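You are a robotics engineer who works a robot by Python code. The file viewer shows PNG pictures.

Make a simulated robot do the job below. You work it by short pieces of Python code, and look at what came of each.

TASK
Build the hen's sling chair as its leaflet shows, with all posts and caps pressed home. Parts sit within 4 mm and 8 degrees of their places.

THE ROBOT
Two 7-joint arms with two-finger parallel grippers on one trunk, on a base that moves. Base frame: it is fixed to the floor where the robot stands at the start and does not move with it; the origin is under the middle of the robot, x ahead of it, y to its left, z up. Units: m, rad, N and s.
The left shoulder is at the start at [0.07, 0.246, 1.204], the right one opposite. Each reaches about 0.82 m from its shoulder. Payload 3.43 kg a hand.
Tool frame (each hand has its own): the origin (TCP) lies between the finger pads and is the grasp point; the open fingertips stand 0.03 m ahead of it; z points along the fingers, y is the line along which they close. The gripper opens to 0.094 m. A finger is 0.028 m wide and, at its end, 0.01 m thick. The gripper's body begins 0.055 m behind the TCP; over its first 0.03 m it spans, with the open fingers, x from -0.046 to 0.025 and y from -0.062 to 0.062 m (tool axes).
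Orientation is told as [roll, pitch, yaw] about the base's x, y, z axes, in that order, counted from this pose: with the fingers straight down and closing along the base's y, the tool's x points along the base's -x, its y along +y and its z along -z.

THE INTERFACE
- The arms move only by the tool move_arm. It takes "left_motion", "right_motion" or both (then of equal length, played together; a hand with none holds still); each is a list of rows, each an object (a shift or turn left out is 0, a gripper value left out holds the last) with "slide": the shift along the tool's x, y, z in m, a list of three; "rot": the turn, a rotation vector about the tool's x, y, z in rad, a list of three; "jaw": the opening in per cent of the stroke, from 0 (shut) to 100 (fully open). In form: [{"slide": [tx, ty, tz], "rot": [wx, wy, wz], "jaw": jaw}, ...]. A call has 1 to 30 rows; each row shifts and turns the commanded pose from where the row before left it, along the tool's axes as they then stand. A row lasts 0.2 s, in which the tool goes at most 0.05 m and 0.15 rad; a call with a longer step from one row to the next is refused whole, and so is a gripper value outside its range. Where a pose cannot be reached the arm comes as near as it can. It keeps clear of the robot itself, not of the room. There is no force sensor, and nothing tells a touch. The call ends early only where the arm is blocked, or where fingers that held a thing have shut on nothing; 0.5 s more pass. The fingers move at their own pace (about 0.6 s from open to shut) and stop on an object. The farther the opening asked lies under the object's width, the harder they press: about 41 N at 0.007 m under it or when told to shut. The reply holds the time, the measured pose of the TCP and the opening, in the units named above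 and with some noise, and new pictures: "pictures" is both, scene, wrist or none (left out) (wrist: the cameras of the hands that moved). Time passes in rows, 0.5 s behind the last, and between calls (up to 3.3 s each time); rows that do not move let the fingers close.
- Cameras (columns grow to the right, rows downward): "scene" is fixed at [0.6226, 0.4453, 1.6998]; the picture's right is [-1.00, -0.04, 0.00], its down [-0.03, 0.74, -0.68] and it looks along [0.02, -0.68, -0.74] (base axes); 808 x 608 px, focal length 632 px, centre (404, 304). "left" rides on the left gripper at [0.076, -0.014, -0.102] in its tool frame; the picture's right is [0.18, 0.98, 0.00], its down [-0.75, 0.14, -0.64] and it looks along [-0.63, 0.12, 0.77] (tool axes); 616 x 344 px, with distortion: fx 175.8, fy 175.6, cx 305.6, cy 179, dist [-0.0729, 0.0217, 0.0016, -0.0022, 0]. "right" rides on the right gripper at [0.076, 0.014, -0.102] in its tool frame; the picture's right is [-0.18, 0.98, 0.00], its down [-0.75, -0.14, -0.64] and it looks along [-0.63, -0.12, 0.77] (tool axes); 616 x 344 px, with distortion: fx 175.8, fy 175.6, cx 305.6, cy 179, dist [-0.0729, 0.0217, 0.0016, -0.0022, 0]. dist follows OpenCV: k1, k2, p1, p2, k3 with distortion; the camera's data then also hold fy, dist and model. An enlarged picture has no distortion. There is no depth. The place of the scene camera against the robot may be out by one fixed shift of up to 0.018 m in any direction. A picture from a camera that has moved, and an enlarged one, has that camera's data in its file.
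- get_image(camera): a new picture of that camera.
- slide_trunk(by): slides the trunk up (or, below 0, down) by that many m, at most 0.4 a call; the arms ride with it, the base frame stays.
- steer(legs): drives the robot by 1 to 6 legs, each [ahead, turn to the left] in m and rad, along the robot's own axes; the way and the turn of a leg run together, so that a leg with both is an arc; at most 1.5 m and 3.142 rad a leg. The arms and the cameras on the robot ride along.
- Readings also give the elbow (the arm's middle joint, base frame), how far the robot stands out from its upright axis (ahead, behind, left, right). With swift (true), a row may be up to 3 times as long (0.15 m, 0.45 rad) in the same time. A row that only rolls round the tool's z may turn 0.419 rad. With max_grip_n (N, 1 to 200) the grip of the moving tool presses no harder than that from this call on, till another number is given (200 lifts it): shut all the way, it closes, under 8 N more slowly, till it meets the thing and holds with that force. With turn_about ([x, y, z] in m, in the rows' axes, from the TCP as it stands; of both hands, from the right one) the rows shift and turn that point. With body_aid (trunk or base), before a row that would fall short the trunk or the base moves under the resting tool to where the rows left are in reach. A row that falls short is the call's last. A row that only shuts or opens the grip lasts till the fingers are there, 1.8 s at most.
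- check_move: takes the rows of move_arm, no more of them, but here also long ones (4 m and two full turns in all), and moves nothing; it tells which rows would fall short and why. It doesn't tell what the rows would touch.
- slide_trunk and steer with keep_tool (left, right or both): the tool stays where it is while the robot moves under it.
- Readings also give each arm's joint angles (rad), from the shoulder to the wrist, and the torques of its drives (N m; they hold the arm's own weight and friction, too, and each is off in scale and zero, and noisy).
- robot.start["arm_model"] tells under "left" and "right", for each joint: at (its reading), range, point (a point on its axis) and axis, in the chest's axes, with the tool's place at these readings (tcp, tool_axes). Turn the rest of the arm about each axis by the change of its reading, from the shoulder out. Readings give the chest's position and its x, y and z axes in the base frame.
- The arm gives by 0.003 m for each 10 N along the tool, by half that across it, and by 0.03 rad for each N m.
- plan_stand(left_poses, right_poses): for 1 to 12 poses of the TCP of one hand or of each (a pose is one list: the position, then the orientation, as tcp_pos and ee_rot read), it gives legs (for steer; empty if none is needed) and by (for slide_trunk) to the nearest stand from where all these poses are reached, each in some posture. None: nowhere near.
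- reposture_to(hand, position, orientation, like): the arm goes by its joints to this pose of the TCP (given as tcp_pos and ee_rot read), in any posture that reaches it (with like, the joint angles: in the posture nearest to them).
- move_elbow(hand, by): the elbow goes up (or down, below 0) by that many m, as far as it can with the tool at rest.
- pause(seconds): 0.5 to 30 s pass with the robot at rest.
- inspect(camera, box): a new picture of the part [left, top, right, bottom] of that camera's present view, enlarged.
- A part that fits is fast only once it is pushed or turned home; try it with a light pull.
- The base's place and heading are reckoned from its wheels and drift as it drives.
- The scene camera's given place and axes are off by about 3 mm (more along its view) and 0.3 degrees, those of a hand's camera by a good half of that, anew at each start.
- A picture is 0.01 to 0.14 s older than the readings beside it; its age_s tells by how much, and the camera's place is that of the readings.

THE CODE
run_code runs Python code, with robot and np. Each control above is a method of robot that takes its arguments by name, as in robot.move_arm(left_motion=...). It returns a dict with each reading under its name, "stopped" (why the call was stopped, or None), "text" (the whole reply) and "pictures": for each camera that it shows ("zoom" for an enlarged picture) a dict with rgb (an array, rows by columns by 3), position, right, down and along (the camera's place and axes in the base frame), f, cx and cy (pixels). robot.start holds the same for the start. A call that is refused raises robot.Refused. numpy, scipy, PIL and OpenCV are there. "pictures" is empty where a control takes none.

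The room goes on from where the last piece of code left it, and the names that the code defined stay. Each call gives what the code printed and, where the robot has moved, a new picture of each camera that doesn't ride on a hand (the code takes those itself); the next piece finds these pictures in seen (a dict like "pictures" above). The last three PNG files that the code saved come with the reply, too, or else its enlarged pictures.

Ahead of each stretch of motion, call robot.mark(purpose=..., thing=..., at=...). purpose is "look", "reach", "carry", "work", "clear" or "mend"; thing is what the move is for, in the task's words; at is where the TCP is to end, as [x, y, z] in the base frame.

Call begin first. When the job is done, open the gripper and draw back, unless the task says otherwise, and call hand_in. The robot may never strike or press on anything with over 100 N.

Request:
begin()

```text
The code runs in /workdir/runs/start0.
clock: 0.0
left_tcp_pos: [0.4579, -0.0051, 1.1467]
left_ee_rot: [0.0, 0.0, 0.001]
left_grip_width: 0.0939
left_joint angles: [2.625, -0.026, 0.73, 1.59, 0.038, -1.368, 1.201]
left_joint torques: [11.31, 5.14, 3.24, -7.18, 0.06, 0.14, -0.1]
left_elbow: [0.2357, 0.2188, 1.447]
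right_tcp_pos: [0.2326, -0.5749, 1.1864]
right_ee_rot: [-0.002, 0.0, 0.001]
right_grip_width: 0.094
right_joint angles: [2.831, -0.047, -1.274, 1.932, 0.733, -1.395, -0.995]
right_joint torques: [5.37, -9.72, -3.01, -5.06, -0.02, 0.07, 0.03]
right_elbow: [0.1652, -0.262, 1.4785]
trunk travel left (down, up): [-0.784, 0.056]
robot x, y, heading: [0.0018, -0.0024, 0.002]
stands out: [0.515, 0.272, 0.312, 0.637]
chest position: [0.0, 0.0003, 1.2042]
chest axes: [[1.0, 0.0, -0.0001], [0.0, 1.0, 0.0002], [0.0001, -0.0002, 1.0]]
at 0 s; pictures: scene
```

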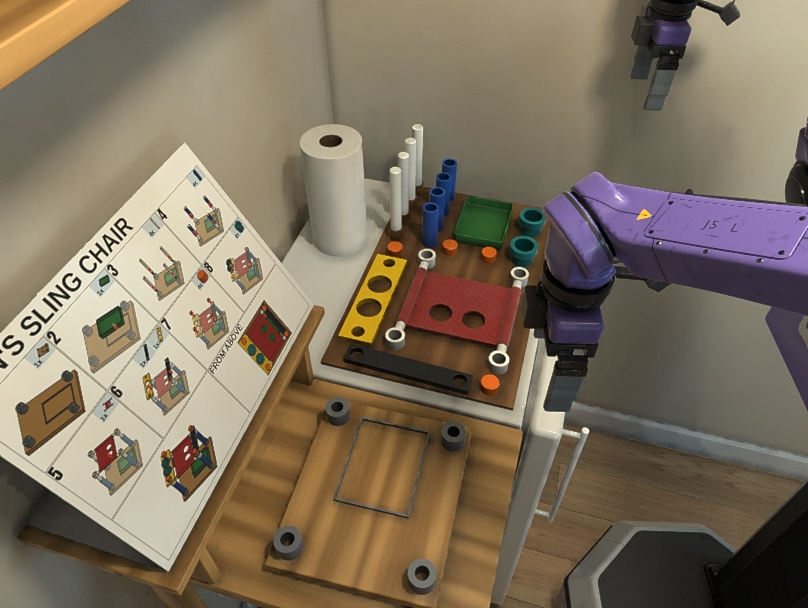

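```python
print(robot.start.keys())
print(robot.start['arm_model'])
p=robot.start['pictures']['scene']
print({k:v for k,v in p.items() if k!='rgb'})
r1=robot.inspect(camera='scene',box=[0,130,330,580])
r2=robot.inspect(camera='scene',box=[310,110,570,420])
r3=robot.inspect(camera='scene',box=[240,370,540,608])
print(r1['text'])
print({k:v for k,v in r1['pictures']['zoom'].items() if k!='rgb'}, r1['pictures']['zoom']['rgb'].shape)
```

```text
dict_keys(['stopped', 'text', 'clock', 'left_tcp_pos', 'left_ee_rot', 'left_grip_width', 'left_joint angles', 'left_joint torques', 'left_elbow', 'right_tcp_pos', 'right_ee_rot', 'right_grip_width', 'right_joint angles', 'right_joint torques', 'right_elbow', 'trunk travel left (down, up)', 'robot x, y, heading', 'stands out', 'chest position', 'chest axes', 'pictures', 'arm_model'])
{'left': {'at': [2.62463, -0.02635, 0.72902, 1.59069, 0.0391, -1.36764, 1.20026], 'range': [[-1.15192, 2.96706], [-0.40143, 2.56563], [-2.56563, 2.56563], [0.03491, 2.51327], [-2.86234, 2.86234], [-2.86234, 2.86234], [-3.00197, 3.00197]], 'point': [[0.0699, 0.1773, 0.0], [0.0699, 0.2465, 0.0], [0.1128, 0.2442, 0.0755], [0.2319, 0.2192, 0.2403], [0.3143, 0.1468, 0.2229], [0.4576, -0.0046, 0.1317], [0.4576, -0.0046, 0.0767]], 'axis': [[0.0, -1.0, 0.0002], [-0.8693, 0.0001, 0.4942], [-0.4941, 0.0262, -0.869], [0.5888, 0.7455, -0.3123], [-0.6298, 0.6654, 0.4009], [-0.8073, -0.3136, 0.4999], [-0.0005, 0.0005, 1.0]], 'slides': [False, False, False, False, False, False, False], 'tcp': [0.4577, -0.0046, -0.0583], 'tool_axes': [[-1.0, -0.0003, -0.0005], [-0.0003, 1.0, -0.0005], [0.0005, -0.0005, -1.0]]}, 'right': {'at': [2.83162, -0.04712, -1.27357, 1.93225, 0.73286, -1.39399, -0.99554], 'range': [[-1.15192, 2.96706], [-0.40143, 2.56563], [-2.56563, 2.56563], [0.03491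, 2.51327], [-2.86234, 2.86234], [-2.86234, 2.86234], [-3.00197, 3.00197]], 'point': [[0.0699, -0.1769, 0.0001], [0.0699, -0.2461, 0.0001], [0.0963, -0.242, 0.0827], [0.1668, -0.2607, 0.2742], [0.1961, -0.3668, 0.2595], [0.2338, -0.5738, 0.1731], [0.2339, -0.5739, 0.1181]], 'axis': [[0.0, -1.0, 0.0002], [0.9524, -0.0001, -0.305], [0.3046, 0.0473, 0.9513], [0.9064, 0.2925, -0.3048], [0.1661, -0.9101, -0.3796], [-0.7253, -0.4735, -0.4997], [0.001, -0.0025, -1.0]], 'slides': [False, False, False, False, False, False, False], 'tcp': [0.234, -0.5743, -0.0169], 'tool_axes': [[-1.0, -0.0016, -0.001], [-0.0015, 1.0, -0.0025], [0.001, -0.0025, -1.0]]}}
{'position': array([0.6226, 0.4453, 1.6998]), 'right': array([-0.9993, -0.0366,  0.    ]), 'down': array([-0.027 ,  0.736 , -0.6764]), 'along': array([ 0.0248, -0.676 , -0.7365]), 'f': 632.5, 'cx': 404.0, 'cy': 304.0, 'age_s': 0.04}
1.35 times; it has an f, cx and cy of its own
{'position': array([0.6226, 0.4453, 1.6998]), 'right': array([-0.9993, -0.0366,  0.    ]), 'down': array([-0.027 ,  0.736 , -0.6764]), 'along': array([ 0.0248, -0.676 , -0.7365]), 'f': 854.6, 'cx': 545.8, 'cy': 235.1, 'age_s': 0.04} (608, 808, 3)
at 0 s; pictures: 002_zoom.png, 003_zoom.png, 004_zoom.png
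```

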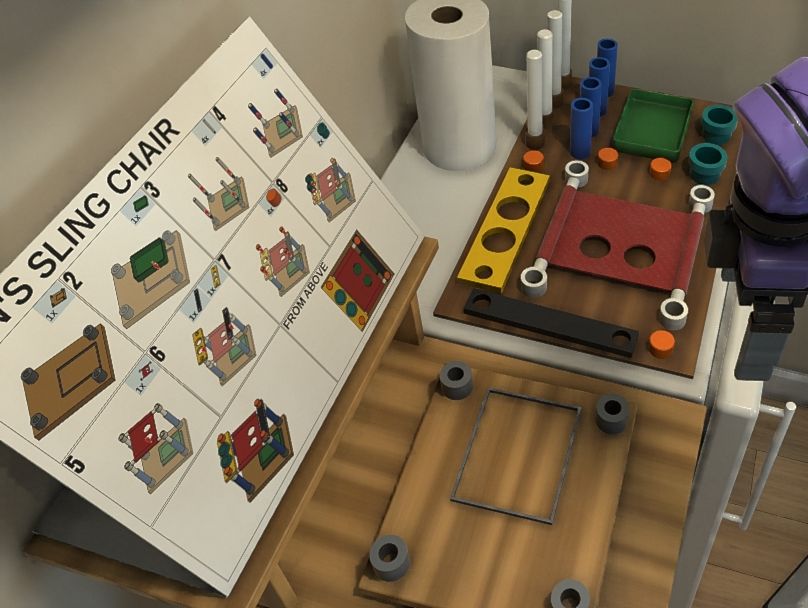

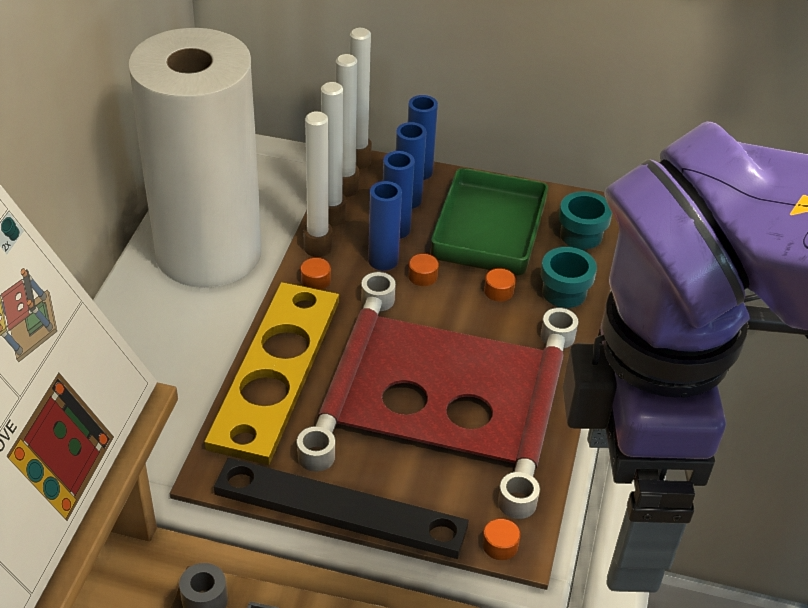

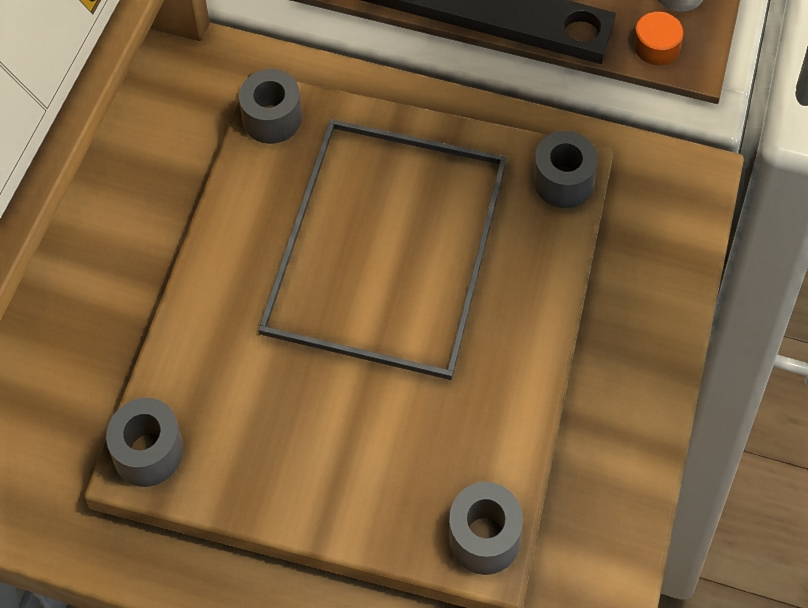

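```python
import cv2
from PIL import Image
def save(img,name): Image.fromarray(np.asarray(img).astype(np.uint8)).save(name)
SC=robot.start['pictures']['scene']
def zoom(box,cam='scene'):
    return robot.inspect(camera=cam,box=box)['pictures']['zoom']
def mosaic(box,S=6):
    l,t,r,b=box
    out=np.zeros(((b-t)*S,(r-l)*S,3),np.uint8)
    w,h=132,99
    for y in range(t,b,90):
        for x in range(l,r,120):
            x0=min(max(x-5,0),808-w); y0=min(max(y-4,0),608-h)
            z=zoom([x0,y0,x0+w,y0+h])
            xs=np.arange((x-l)*S,min(x-l+120,r-l)*S); ys=np.arange((y-t)*S,min(y-t+90,b-t)*S)
            U,V=np.meshgrid(xs/S+l,ys/S+t)
            mu=((U-404)/632.5*z['f']+z['cx']).astype(np.float32); mv=((V-304)/632.5*z['f']+z['cy']).astype(np.float32)
            out[ys[0]:ys[-1]+1,xs[0]:xs[-1]+1]=cv2.remap(z['rgb'],mu,mv,cv2.INTER_LINEAR)
    return out
M=mosaic([0,135,330,585])
save(M,'leaf_mosaic.png')
# rectify: corners TR(185,143), BR(312,306), BL(167,570), TL ~ intersect
TL=np.array([-75,408.])
src=np.float32([TL,[185,143],[312,306],[167,570]])
src=(src-[0,135])*6
H=cv2.getPerspectiveTransform(src.astype(np.float32),np.float32([[0,0],[2000,0],[2000,1500],[0,1500]]))
R=cv2.warpPerspective(M,H,(2000,1500))
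save(R,'leaf.png')
```

```text
at 0 s; pictures: leaf.png
```

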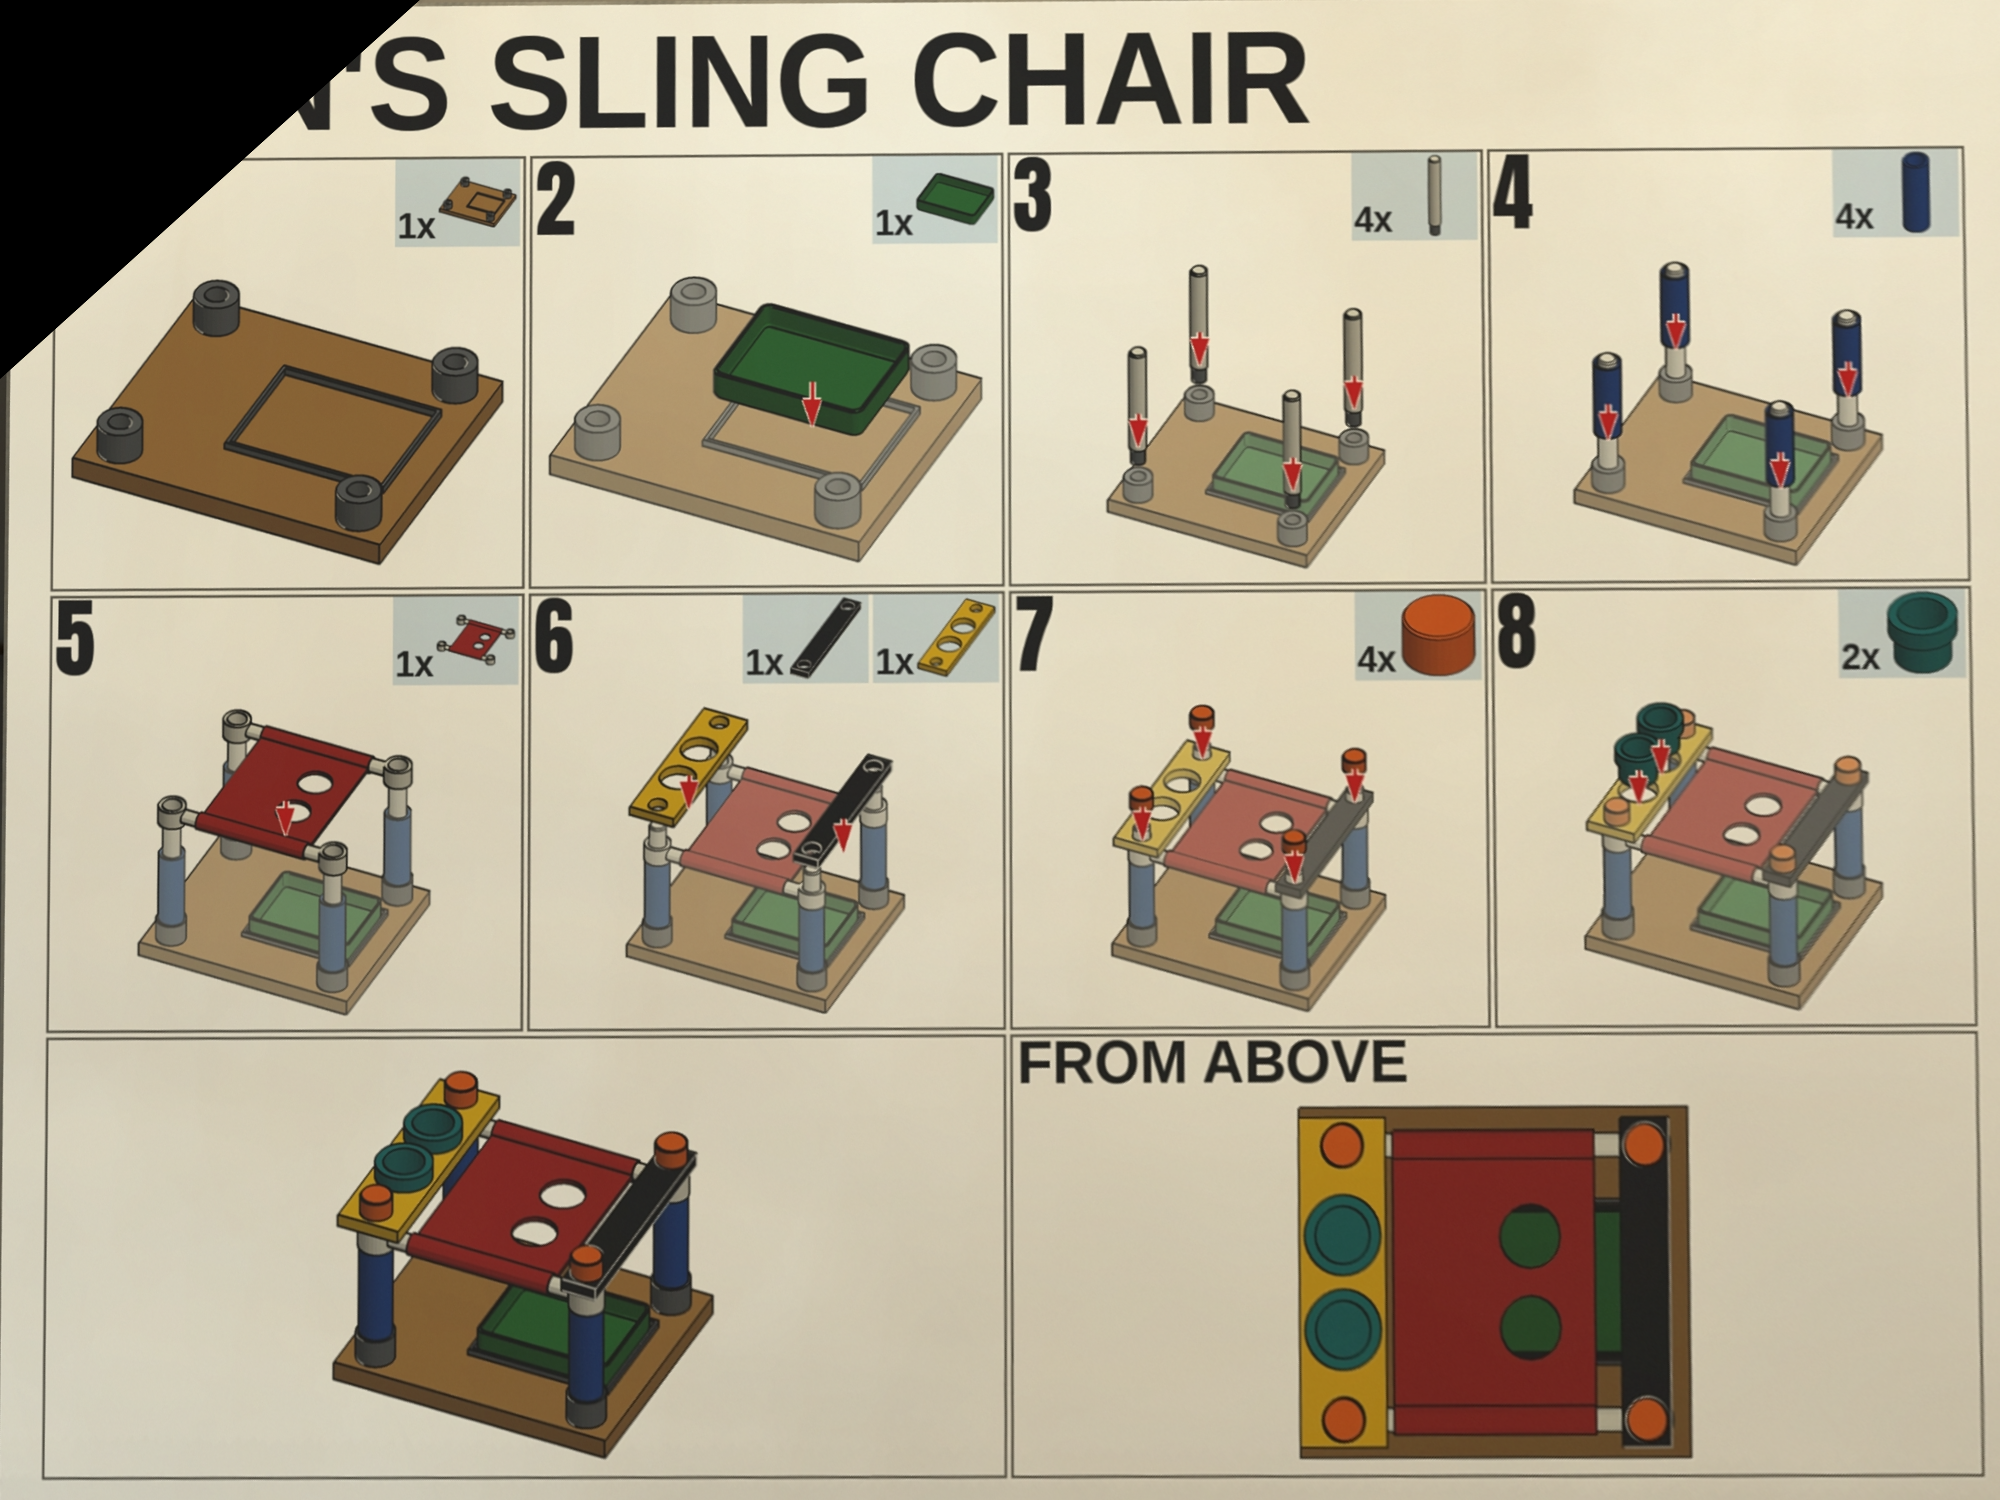

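```python
L0=robot.get_image(camera='left')['pictures']['left']
R0=robot.get_image(camera='right')['pictures']['right']
print({k:v for k,v in L0.items() if k!='rgb'})
print({k:v for k,v in R0.items() if k!='rgb'})
save(cv2.resize(np.vstack([L0['rgb'],R0['rgb']]),None,fx=2,fy=2,interpolation=cv2.INTER_CUBIC),'hands.png')
MP=mosaic([310,110,570,420]); save(MP,'parts.png')
MB=mosaic([250,385,490,608]); save(MB,'base.png')
```

```text
{'position': array([ 0.3812, -0.019 ,  1.2483]), 'right': array([-1.847e-01,  9.828e-01, -7.000e-04]), 'down': array([0.7543, 0.1421, 0.641 ]), 'along': array([ 0.6301,  0.1179, -0.7675]), 'f': 175.8, 'cx': 305.6, 'cy': 179.0, 'fy': 175.6, 'dist': array([-0.0729,  0.0217,  0.0016, -0.0022,  0.    ]), 'model': 'radial', 'age_s': 0.045}
{'position': array([ 0.161 , -0.5603,  1.2898]), 'right': array([ 0.1841,  0.9829, -0.001 ]), 'down': array([ 0.753 , -0.1404,  0.6428]), 'along': array([ 0.6317, -0.1191, -0.766 ]), 'f': 175.8, 'cx': 305.6, 'cy': 179.0, 'fy': 175.6, 'dist': array([-0.0729,  0.0217,  0.0016, -0.0022,  0.    ]), 'model': 'radial', 'age_s': 0.028}
at 0 s; pictures: hands.png, parts.png, base.png
```

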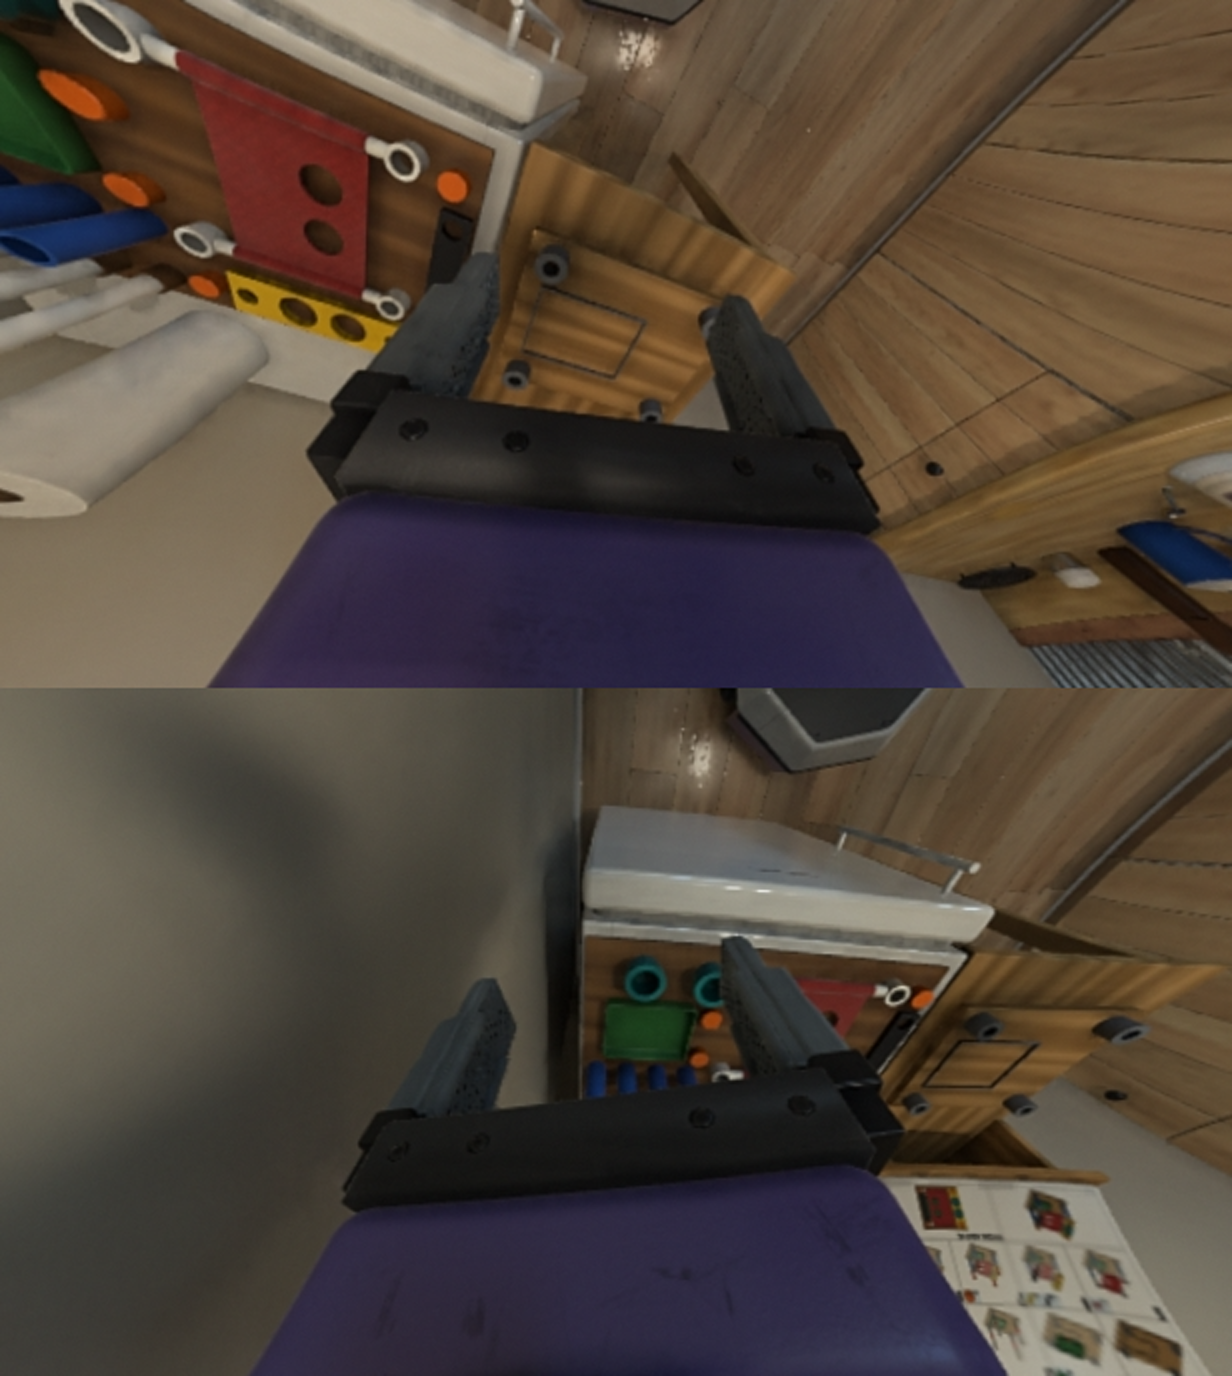

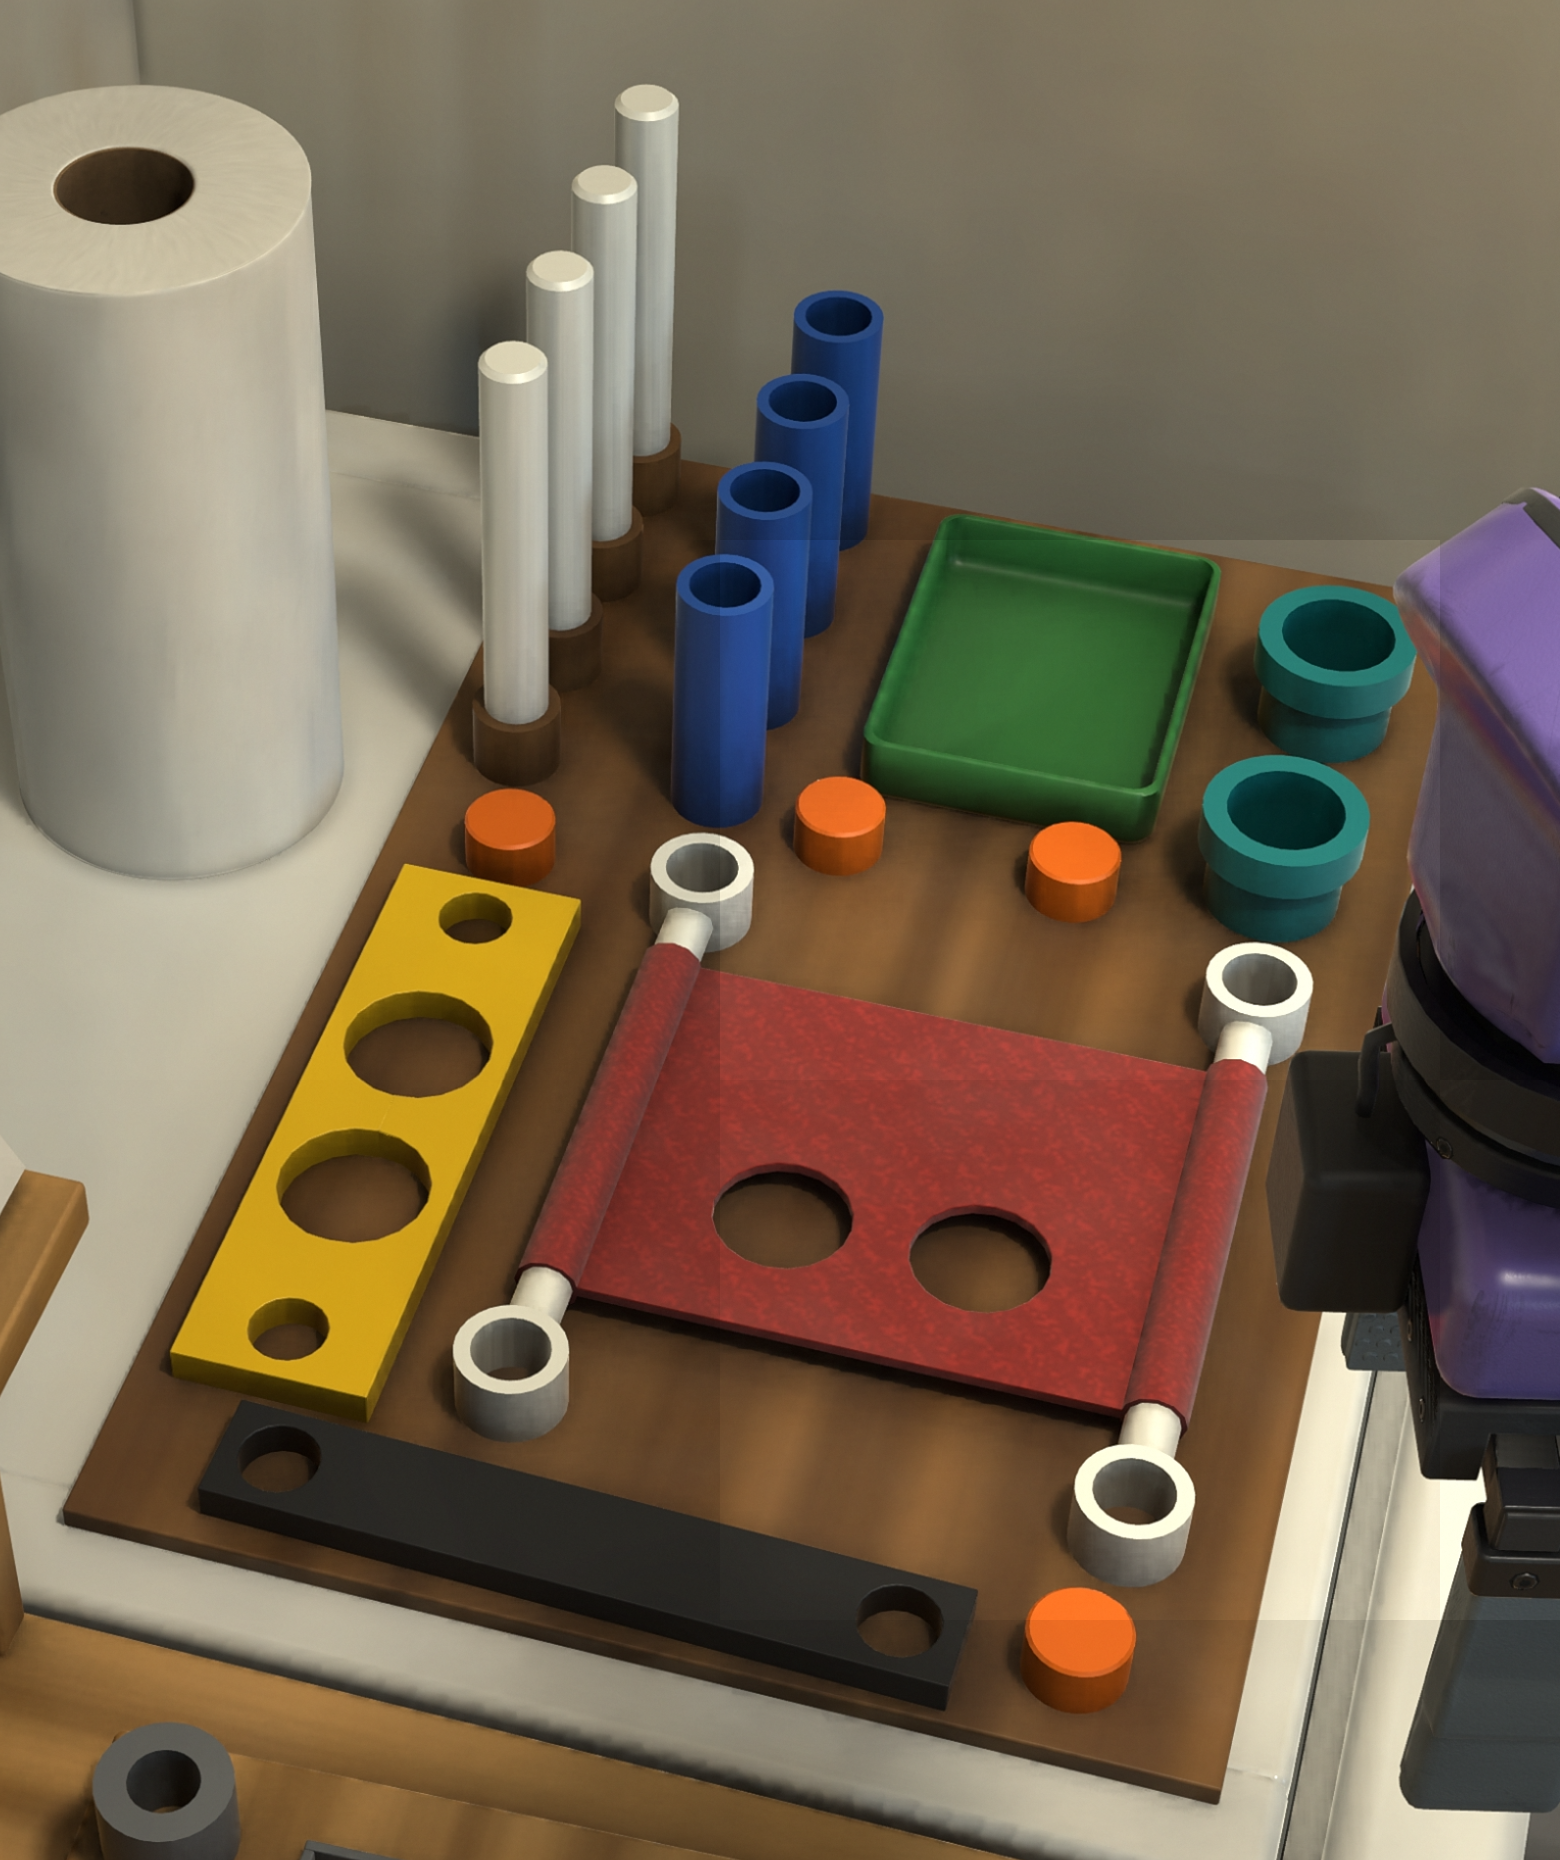

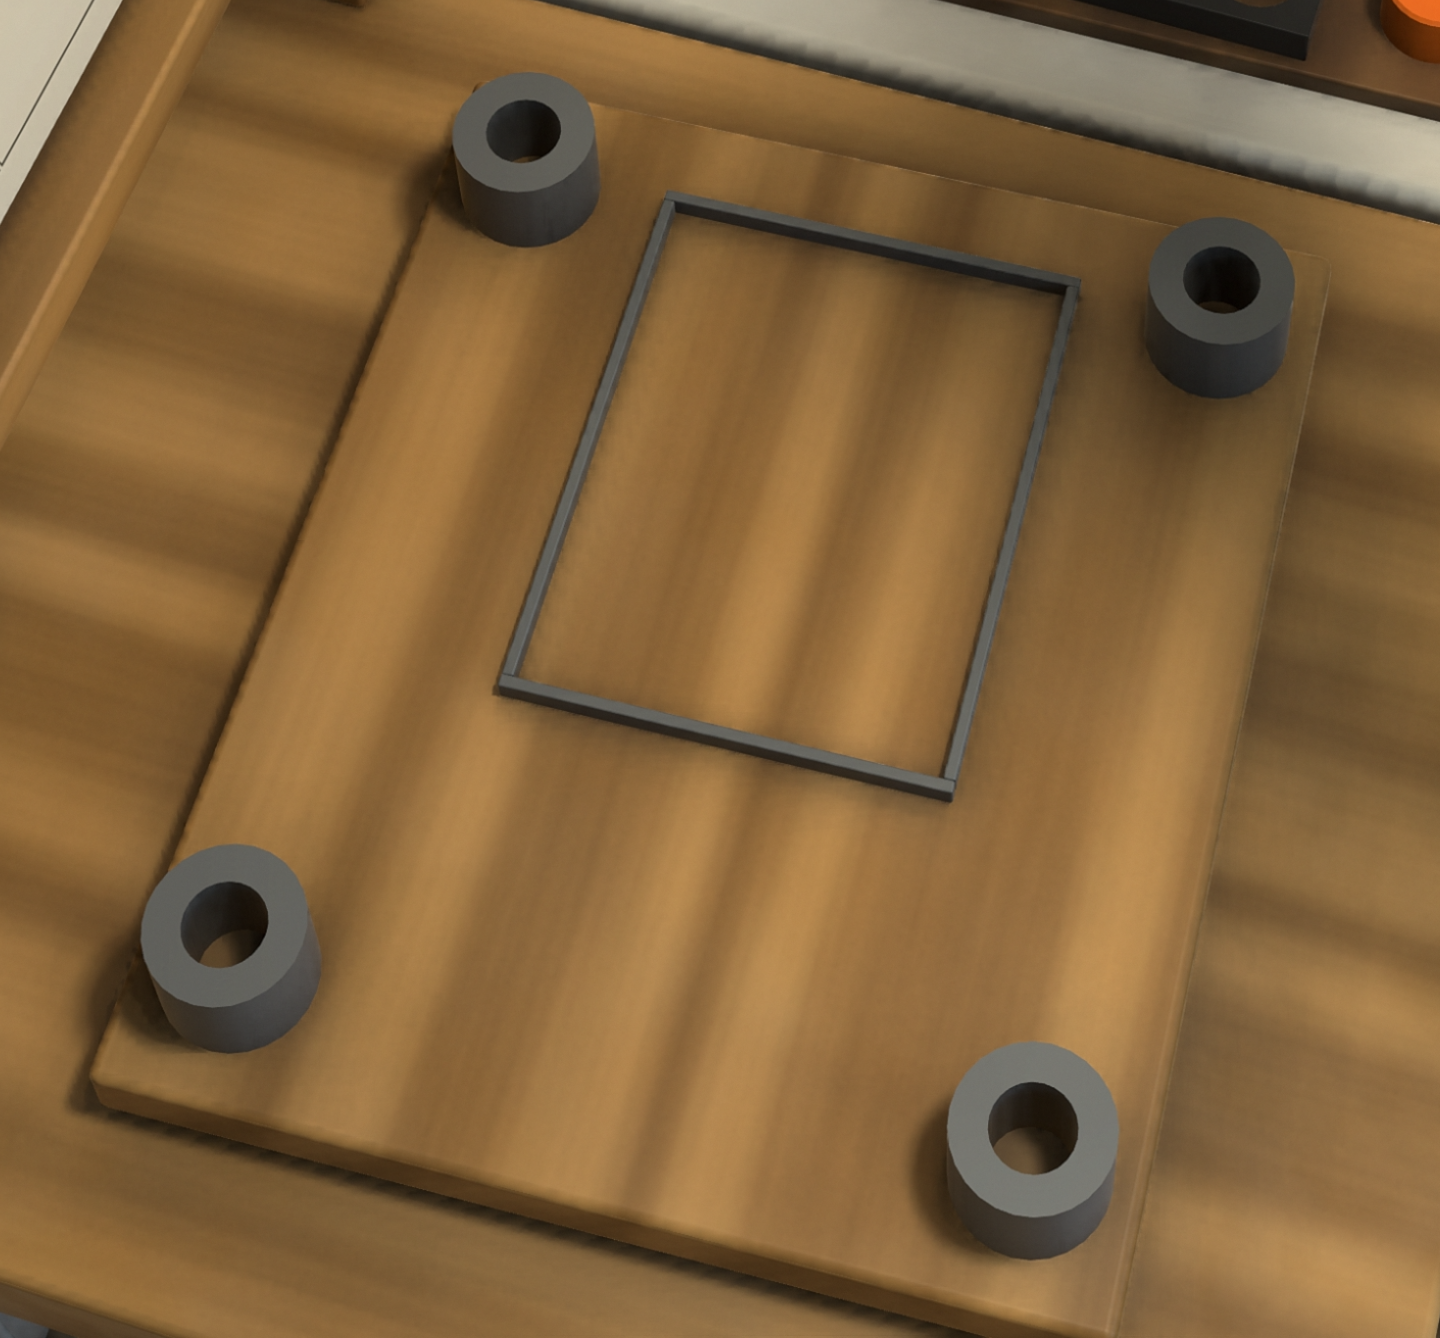

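```python
def info(p): return {k:v for k,v in p.items() if k!='rgb'}
ZL1=zoom([240,105,380,215],'left'); print(info(ZL1),ZL1['rgb'].shape)
ZL2=zoom([60,50,260,185],'left'); print(info(ZL2))
ZR1=zoom([285,115,405,210],'right'); print(info(ZR1))
ZR2=zoom([420,130,590,225],'right'); print(info(ZR2))
save(cv2.resize(np.vstack([ZL1['rgb'],ZL2['rgb']]),None,fx=2,fy=2,interpolation=cv2.INTER_CUBIC),'a.png')
save(cv2.resize(np.vstack([ZR1['rgb'],ZR2['rgb']]),None,fx=2,fy=2,interpolation=cv2.INTER_CUBIC),'b.png')
```

```text
{'position': array([ 0.3812, -0.019 ,  1.2483]), 'right': array([-1.847e-01,  9.828e-01, -7.000e-04]), 'down': array([0.7543, 0.1421, 0.641 ]), 'along': array([ 0.6301,  0.1179, -0.7675]), 'f': 539.1, 'cx': 292.7, 'cy': 234.1, 'age_s': 0.045} (346, 616, 3)
{'position': array([ 0.3812, -0.019 ,  1.2483]), 'right': array([-1.847e-01,  9.828e-01, -7.000e-04]), 'down': array([0.7543, 0.1421, 0.641 ]), 'along': array([ 0.6301,  0.1179, -0.7675]), 'f': 424.5, 'cx': 674.3, 'cy': 332.0, 'age_s': 0.045}
{'position': array([ 0.161 , -0.5603,  1.2898]), 'right': array([ 0.1841,  0.9829, -0.001 ]), 'down': array([ 0.753 , -0.1404,  0.6428]), 'along': array([ 0.6317, -0.1191, -0.766 ]), 'f': 620.1, 'cx': 162.6, 'cy': 234.5, 'age_s': 0.028}
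{'position': array([ 0.161 , -0.5603,  1.2898]), 'right': array([ 0.1841,  0.9829, -0.001 ]), 'down': array([ 0.753 , -0.1404,  0.6428]), 'along': array([ 0.6317, -0.1191, -0.766 ]), 'f': 597.9, 'cx': -398.6, 'cy': 180.5, 'age_s': 0.028}
at 0 s; pictures: a.png, b.png
```

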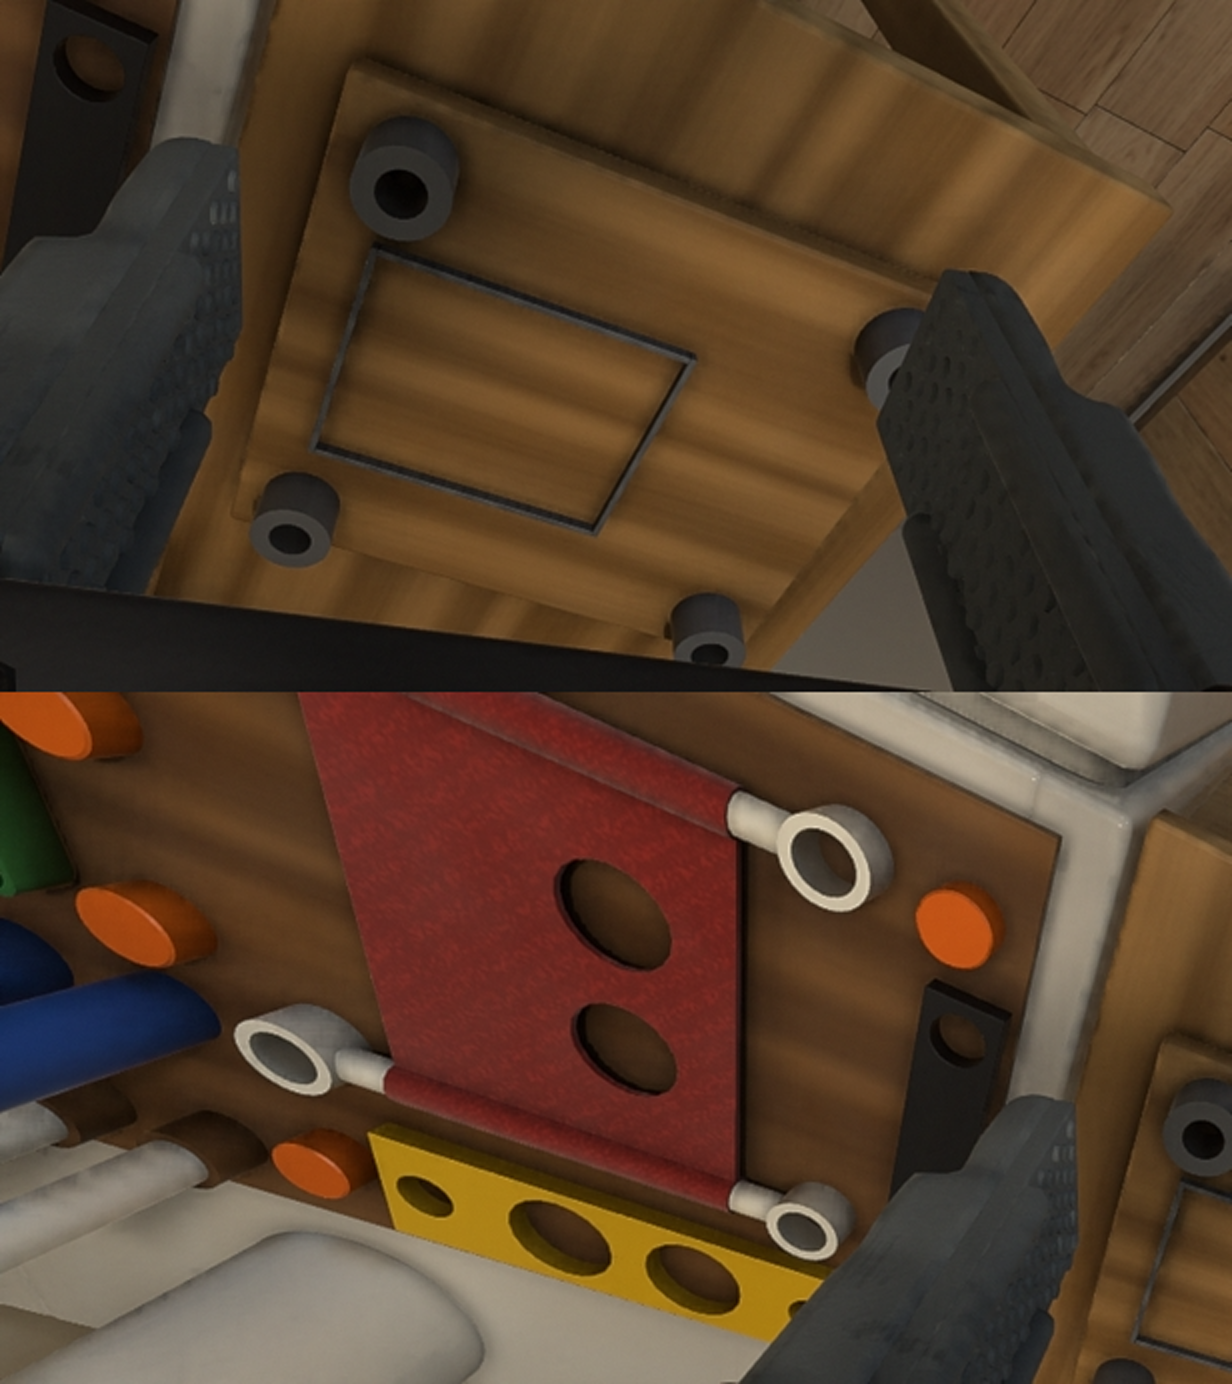

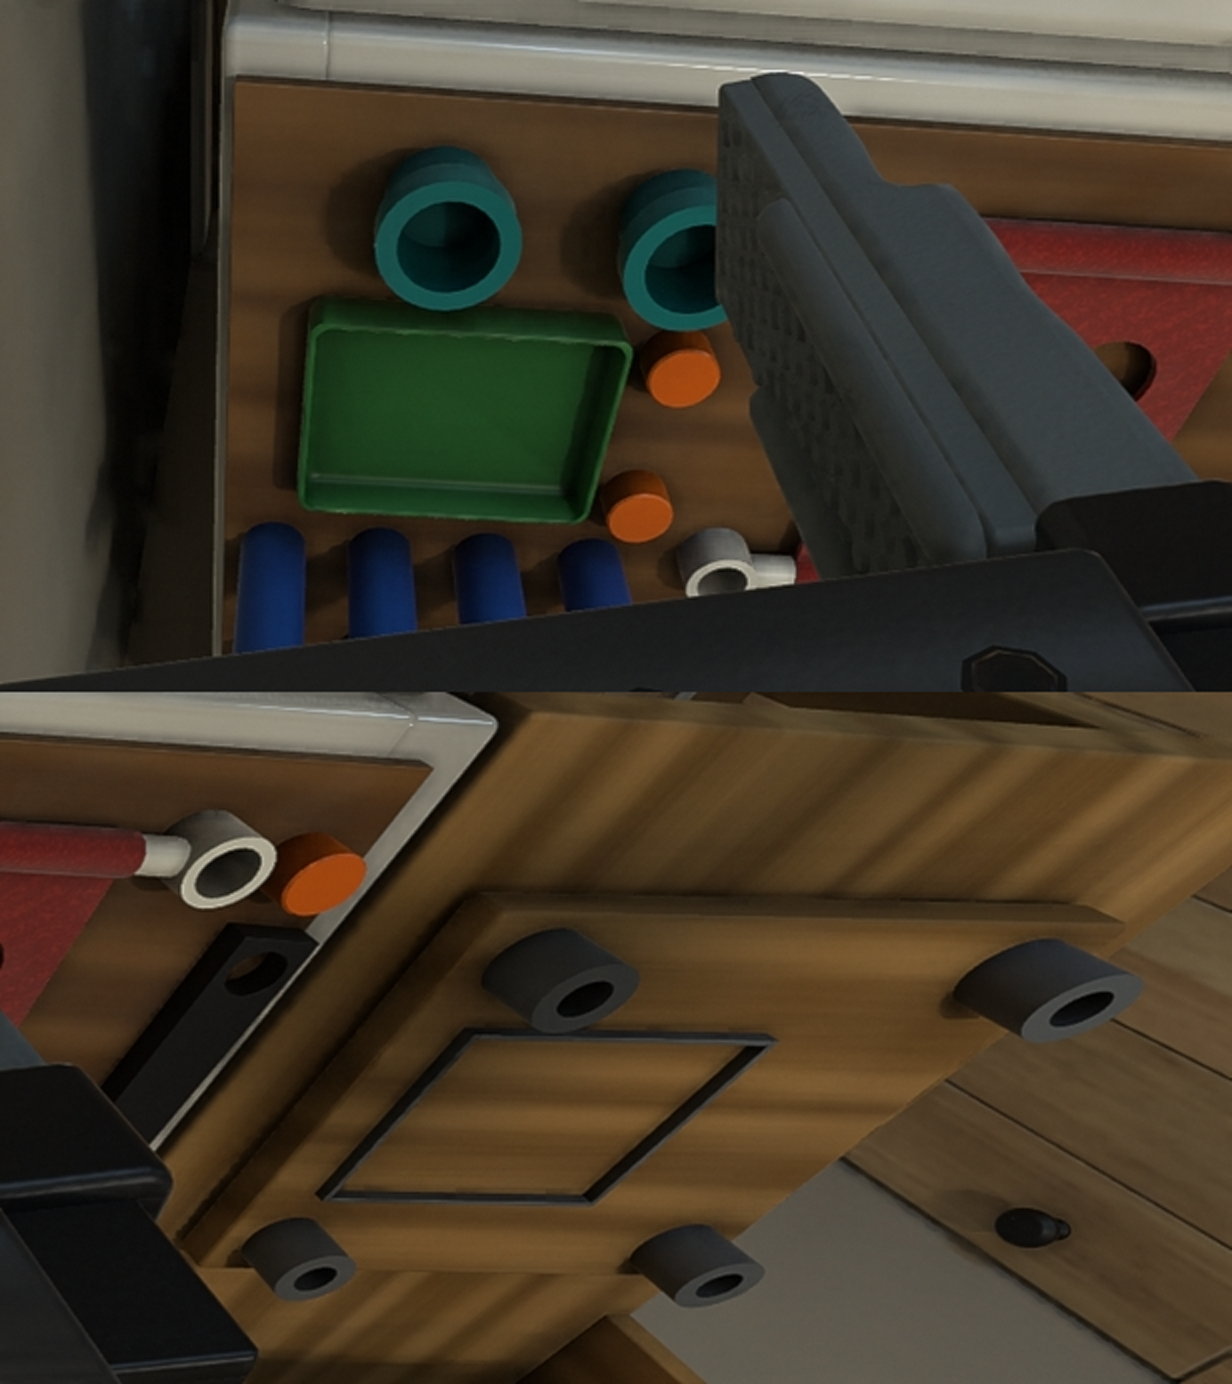

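```python
from scipy.spatial.transform import Rotation as Rot
from scipy.optimize import least_squares
np.set_printoptions(precision=4,suppress=True,linewidth=160)
def mk(p,cam,S=1,off=(0,0)):
    Rm=np.array([p['right'],p['down'],p['along']]).T
    u,s,vt=np.linalg.svd(Rm); Rm=u@vt
    return dict(cam=cam,R=Rm,t=np.array(p['position'],float),f=p['f']*S,cx=(p['cx']-off[0])*S,cy=(p['cy']-off[1])*S,rgb=p['rgb'])
COR={'scene':np.zeros(6),'left':np.zeros(6),'right':np.zeros(6)}
def pose(v,cor=None):
    c=(cor or COR)[v['cam']]
    return v['R']@Rot.from_rotvec(c[3:]).as_matrix(), v['t']+v['R']@c[:3]
def proj(v,P,cor=None):
    Rm,t=pose(v,cor); q=(np.asarray(P,float)-t)@Rm
    return np.stack([v['f']*q[...,0]/q[...,2]+v['cx'],v['f']*q[...,1]/q[...,2]+v['cy']],-1)
def ray(v,uv):
    Rm,t=pose(v); d=Rm@np.array([(uv[0]-v['cx'])/v['f'],(uv[1]-v['cy'])/v['f'],1]); return t,d/np.linalg.norm(d)
def atz(v,uv,z):
    t,d=ray(v,uv); return t+d*(z-t[2])/d[2]
VP=mk(SC,'scene',6,(310,110)); VP['rgb']=MP
VB=mk(SC,'scene',6,(250,385)); VB['rgb']=MB
l1=mk(ZL1,'left',2); l2=mk(ZL2,'left',2,(0,-346)); r1=mk(ZR1,'right',2); r2=mk(ZR2,'right',2,(0,-346))
OBS=[]
def add(v,**k):
    for n,uv in k.items(): OBS.append((v,n,np.array(uv,float)))
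add(VB,SFR=(524,131),SNR=(1221,280),SFL=(224,924),SNL=(1033,1128),fFR=(667,192),fNR=(1080,280),fNL=(954,790),fFL=(498,684))
add(l1,SNR=(400,193),SFR=(290,539),SFL=(710,655),fNR=(371,248),fNL=(696,356),fFL=(596,535),fFR=(311,449))
add(l2,rNL=(824,862),rFL=(802,1231),rFR=(284,1059),c1=(953,929),c3=(126,927),c4=(311,1169),bN=(958,1040),y1=(425,1196),y2=(560,1237),y3=(692,1279))
add(r1,u1=(448,245),c2=(683,378),c3=(639,517),rFR=(720,580))
add(r2,rNL=(228,873),c1=(324,884),SNR=(585,998),SNL=(1081,1009),SFR=(316,1279),SFL=(713,1285),bN=(255,973))
add(VP,rNL=(1134,1490),rFL=(511,1349),rFR=(702,866),c1=(1080,1630),c2=(1075,851),c3=(841,805),c4=(510,817),bN=(899,1620),y1=(475,918),y2=(418,1044),y3=(354,1185),u1=(1337,635))
def tri(obs):
    A=np.zeros((3,3));b=np.zeros(3)
    for v,uv in obs:
        t,d=ray(v,uv); Q=np.eye(3)-np.outer(d,d); A+=Q; b+=Q@t
    return np.linalg.solve(A,b)
names=sorted({o[1] for o in OBS})
P0={n:tri([(v,uv) for v,m,uv in OBS if m==n]) for n in names}
def res(x):
    cor={'scene':x[:6],'left':x[6:12],'right':x[12:18]}
    P=dict(zip(names,x[18:].reshape(-1,3)))
    r=[(proj(v,P[n],cor)-uv)/1.5 for v,n,uv in OBS]
    r+=[x[:3]/0.011,x[3:6]/0.005,x[6:9]/0.0015,x[9:12]/0.003,x[12:15]/0.0015,x[15:18]/0.003]
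    for g in (['SFR','SNR','SFL','SNL'],['c1','c2','c3','c4'],['rNL','rFL','rFR']):
        z=np.array([P[n][2] for n in g]); r.append((z-z.mean())/0.0002)
    return np.concatenate(r)
x0=np.concatenate([np.zeros(18)]+[P0[n] for n in names])
s=least_squares(res,x0,x_scale=0.001)
print(s.cost,len(s.fun)); print(s.x[:18].reshape(3,6))
cov=np.linalg.inv(s.jac.T@s.jac); print(np.sqrt(np.diag(cov))[:24])
COR={'scene':s.x[:6],'left':s.x[6:12],'right':s.x[12:18]}
PT=dict(zip(names,s.x[18:].reshape(-1,3)))
for n in names: print(n,PT[n],P0[n])
for a,b in [('SFR','SNR'),('SFL','SNL'),('SFR','SFL'),('SNR','SNL'),('rNL','rFL'),('rFL','rFR')]:
    d=PT[a]-PT[b]; print(a,b,np.linalg.norm(d),np.degrees(np.arctan2(d[1],d[0])))
```

```text
14.357858313533068 125
[[ 0.0099 -0.0079 -0.0052  0.0021 -0.0004  0.0006]
 [-0.0005  0.0005  0.0008  0.0001 -0.0026  0.0024]
 [ 0.0002 -0.0005 -0.0006 -0.0022  0.0037 -0.0037]]
[0.0036 0.0029 0.004  0.0024 0.0028 0.0023 0.0014 0.0013 0.0013 0.0023 0.002  0.0017 0.0015 0.0013 0.0013 0.002  0.0017 0.0017 0.0027 0.0022 0.0021 0.0024
 0.0016 0.0021]
SFL [0.7772 0.1154 0.8976] [0.7866 0.1204 0.8899]
SFR [ 0.7341 -0.0891  0.8978] [ 0.7431 -0.0864  0.8901]
SNL [0.6012 0.1525 0.8978] [0.6102 0.1584 0.8921]
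SNR [ 0.5585 -0.0527  0.8977] [ 0.5656 -0.0497  0.889 ]
bN [ 0.5449 -0.1658  0.8702] [ 0.5515 -0.1641  0.8615]
c1 [ 0.4968 -0.1605  0.8756] [ 0.5027 -0.1587  0.8673]
c2 [ 0.4815 -0.4691  0.8756] [ 0.4909 -0.4681  0.8623]
c3 [ 0.5567 -0.4883  0.8756] [ 0.5632 -0.4899  0.8667]
c4 [ 0.6645 -0.4786  0.8756] [ 0.6738 -0.4872  0.86  ]
fFL [0.7268 0.0487 0.8768] [0.7361 0.0526 0.8657]
fFR [ 0.6984 -0.0853  0.8774] [ 0.7087 -0.0848  0.863 ]
fNL [0.6201 0.0703 0.8764] [0.6283 0.0743 0.8632]
fNR [ 0.5928 -0.0637  0.8776] [ 0.6022 -0.0644  0.8599]
rFL [ 0.6538 -0.2492  0.8802] [ 0.6642 -0.2548  0.8629]
rFR [ 0.6018 -0.4524  0.8801] [ 0.6089 -0.4539  0.8708]
rNL [ 0.4802 -0.2047  0.8802] [ 0.4858 -0.2032  0.8724]
u1 [ 0.3911 -0.5571  0.8955] [ 0.3994 -0.5585  0.88  ]
y1 [ 0.674  -0.437   0.8699] [ 0.6835 -0.444   0.8552]
y2 [ 0.6888 -0.3811  0.8686] [ 0.6989 -0.3876  0.8535]
y3 [ 0.7043 -0.321   0.8691] [ 0.7148 -0.3263  0.8539]
SFR SNR 0.1792638569630039 -11.723988064200684
SFL SNL 0.17989913271820226 -11.906201159847022
SFR SFL 0.20895193109994384 -101.90901274114617
SNR SNL 0.2095228809902937 -101.73503741387874
rNL rFL 0.1792232539488232 165.59551361936857
rFL rFR 0.20967752847091814 75.66699956498746
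at 0 s; pictures: none, as the robot has not moved
```

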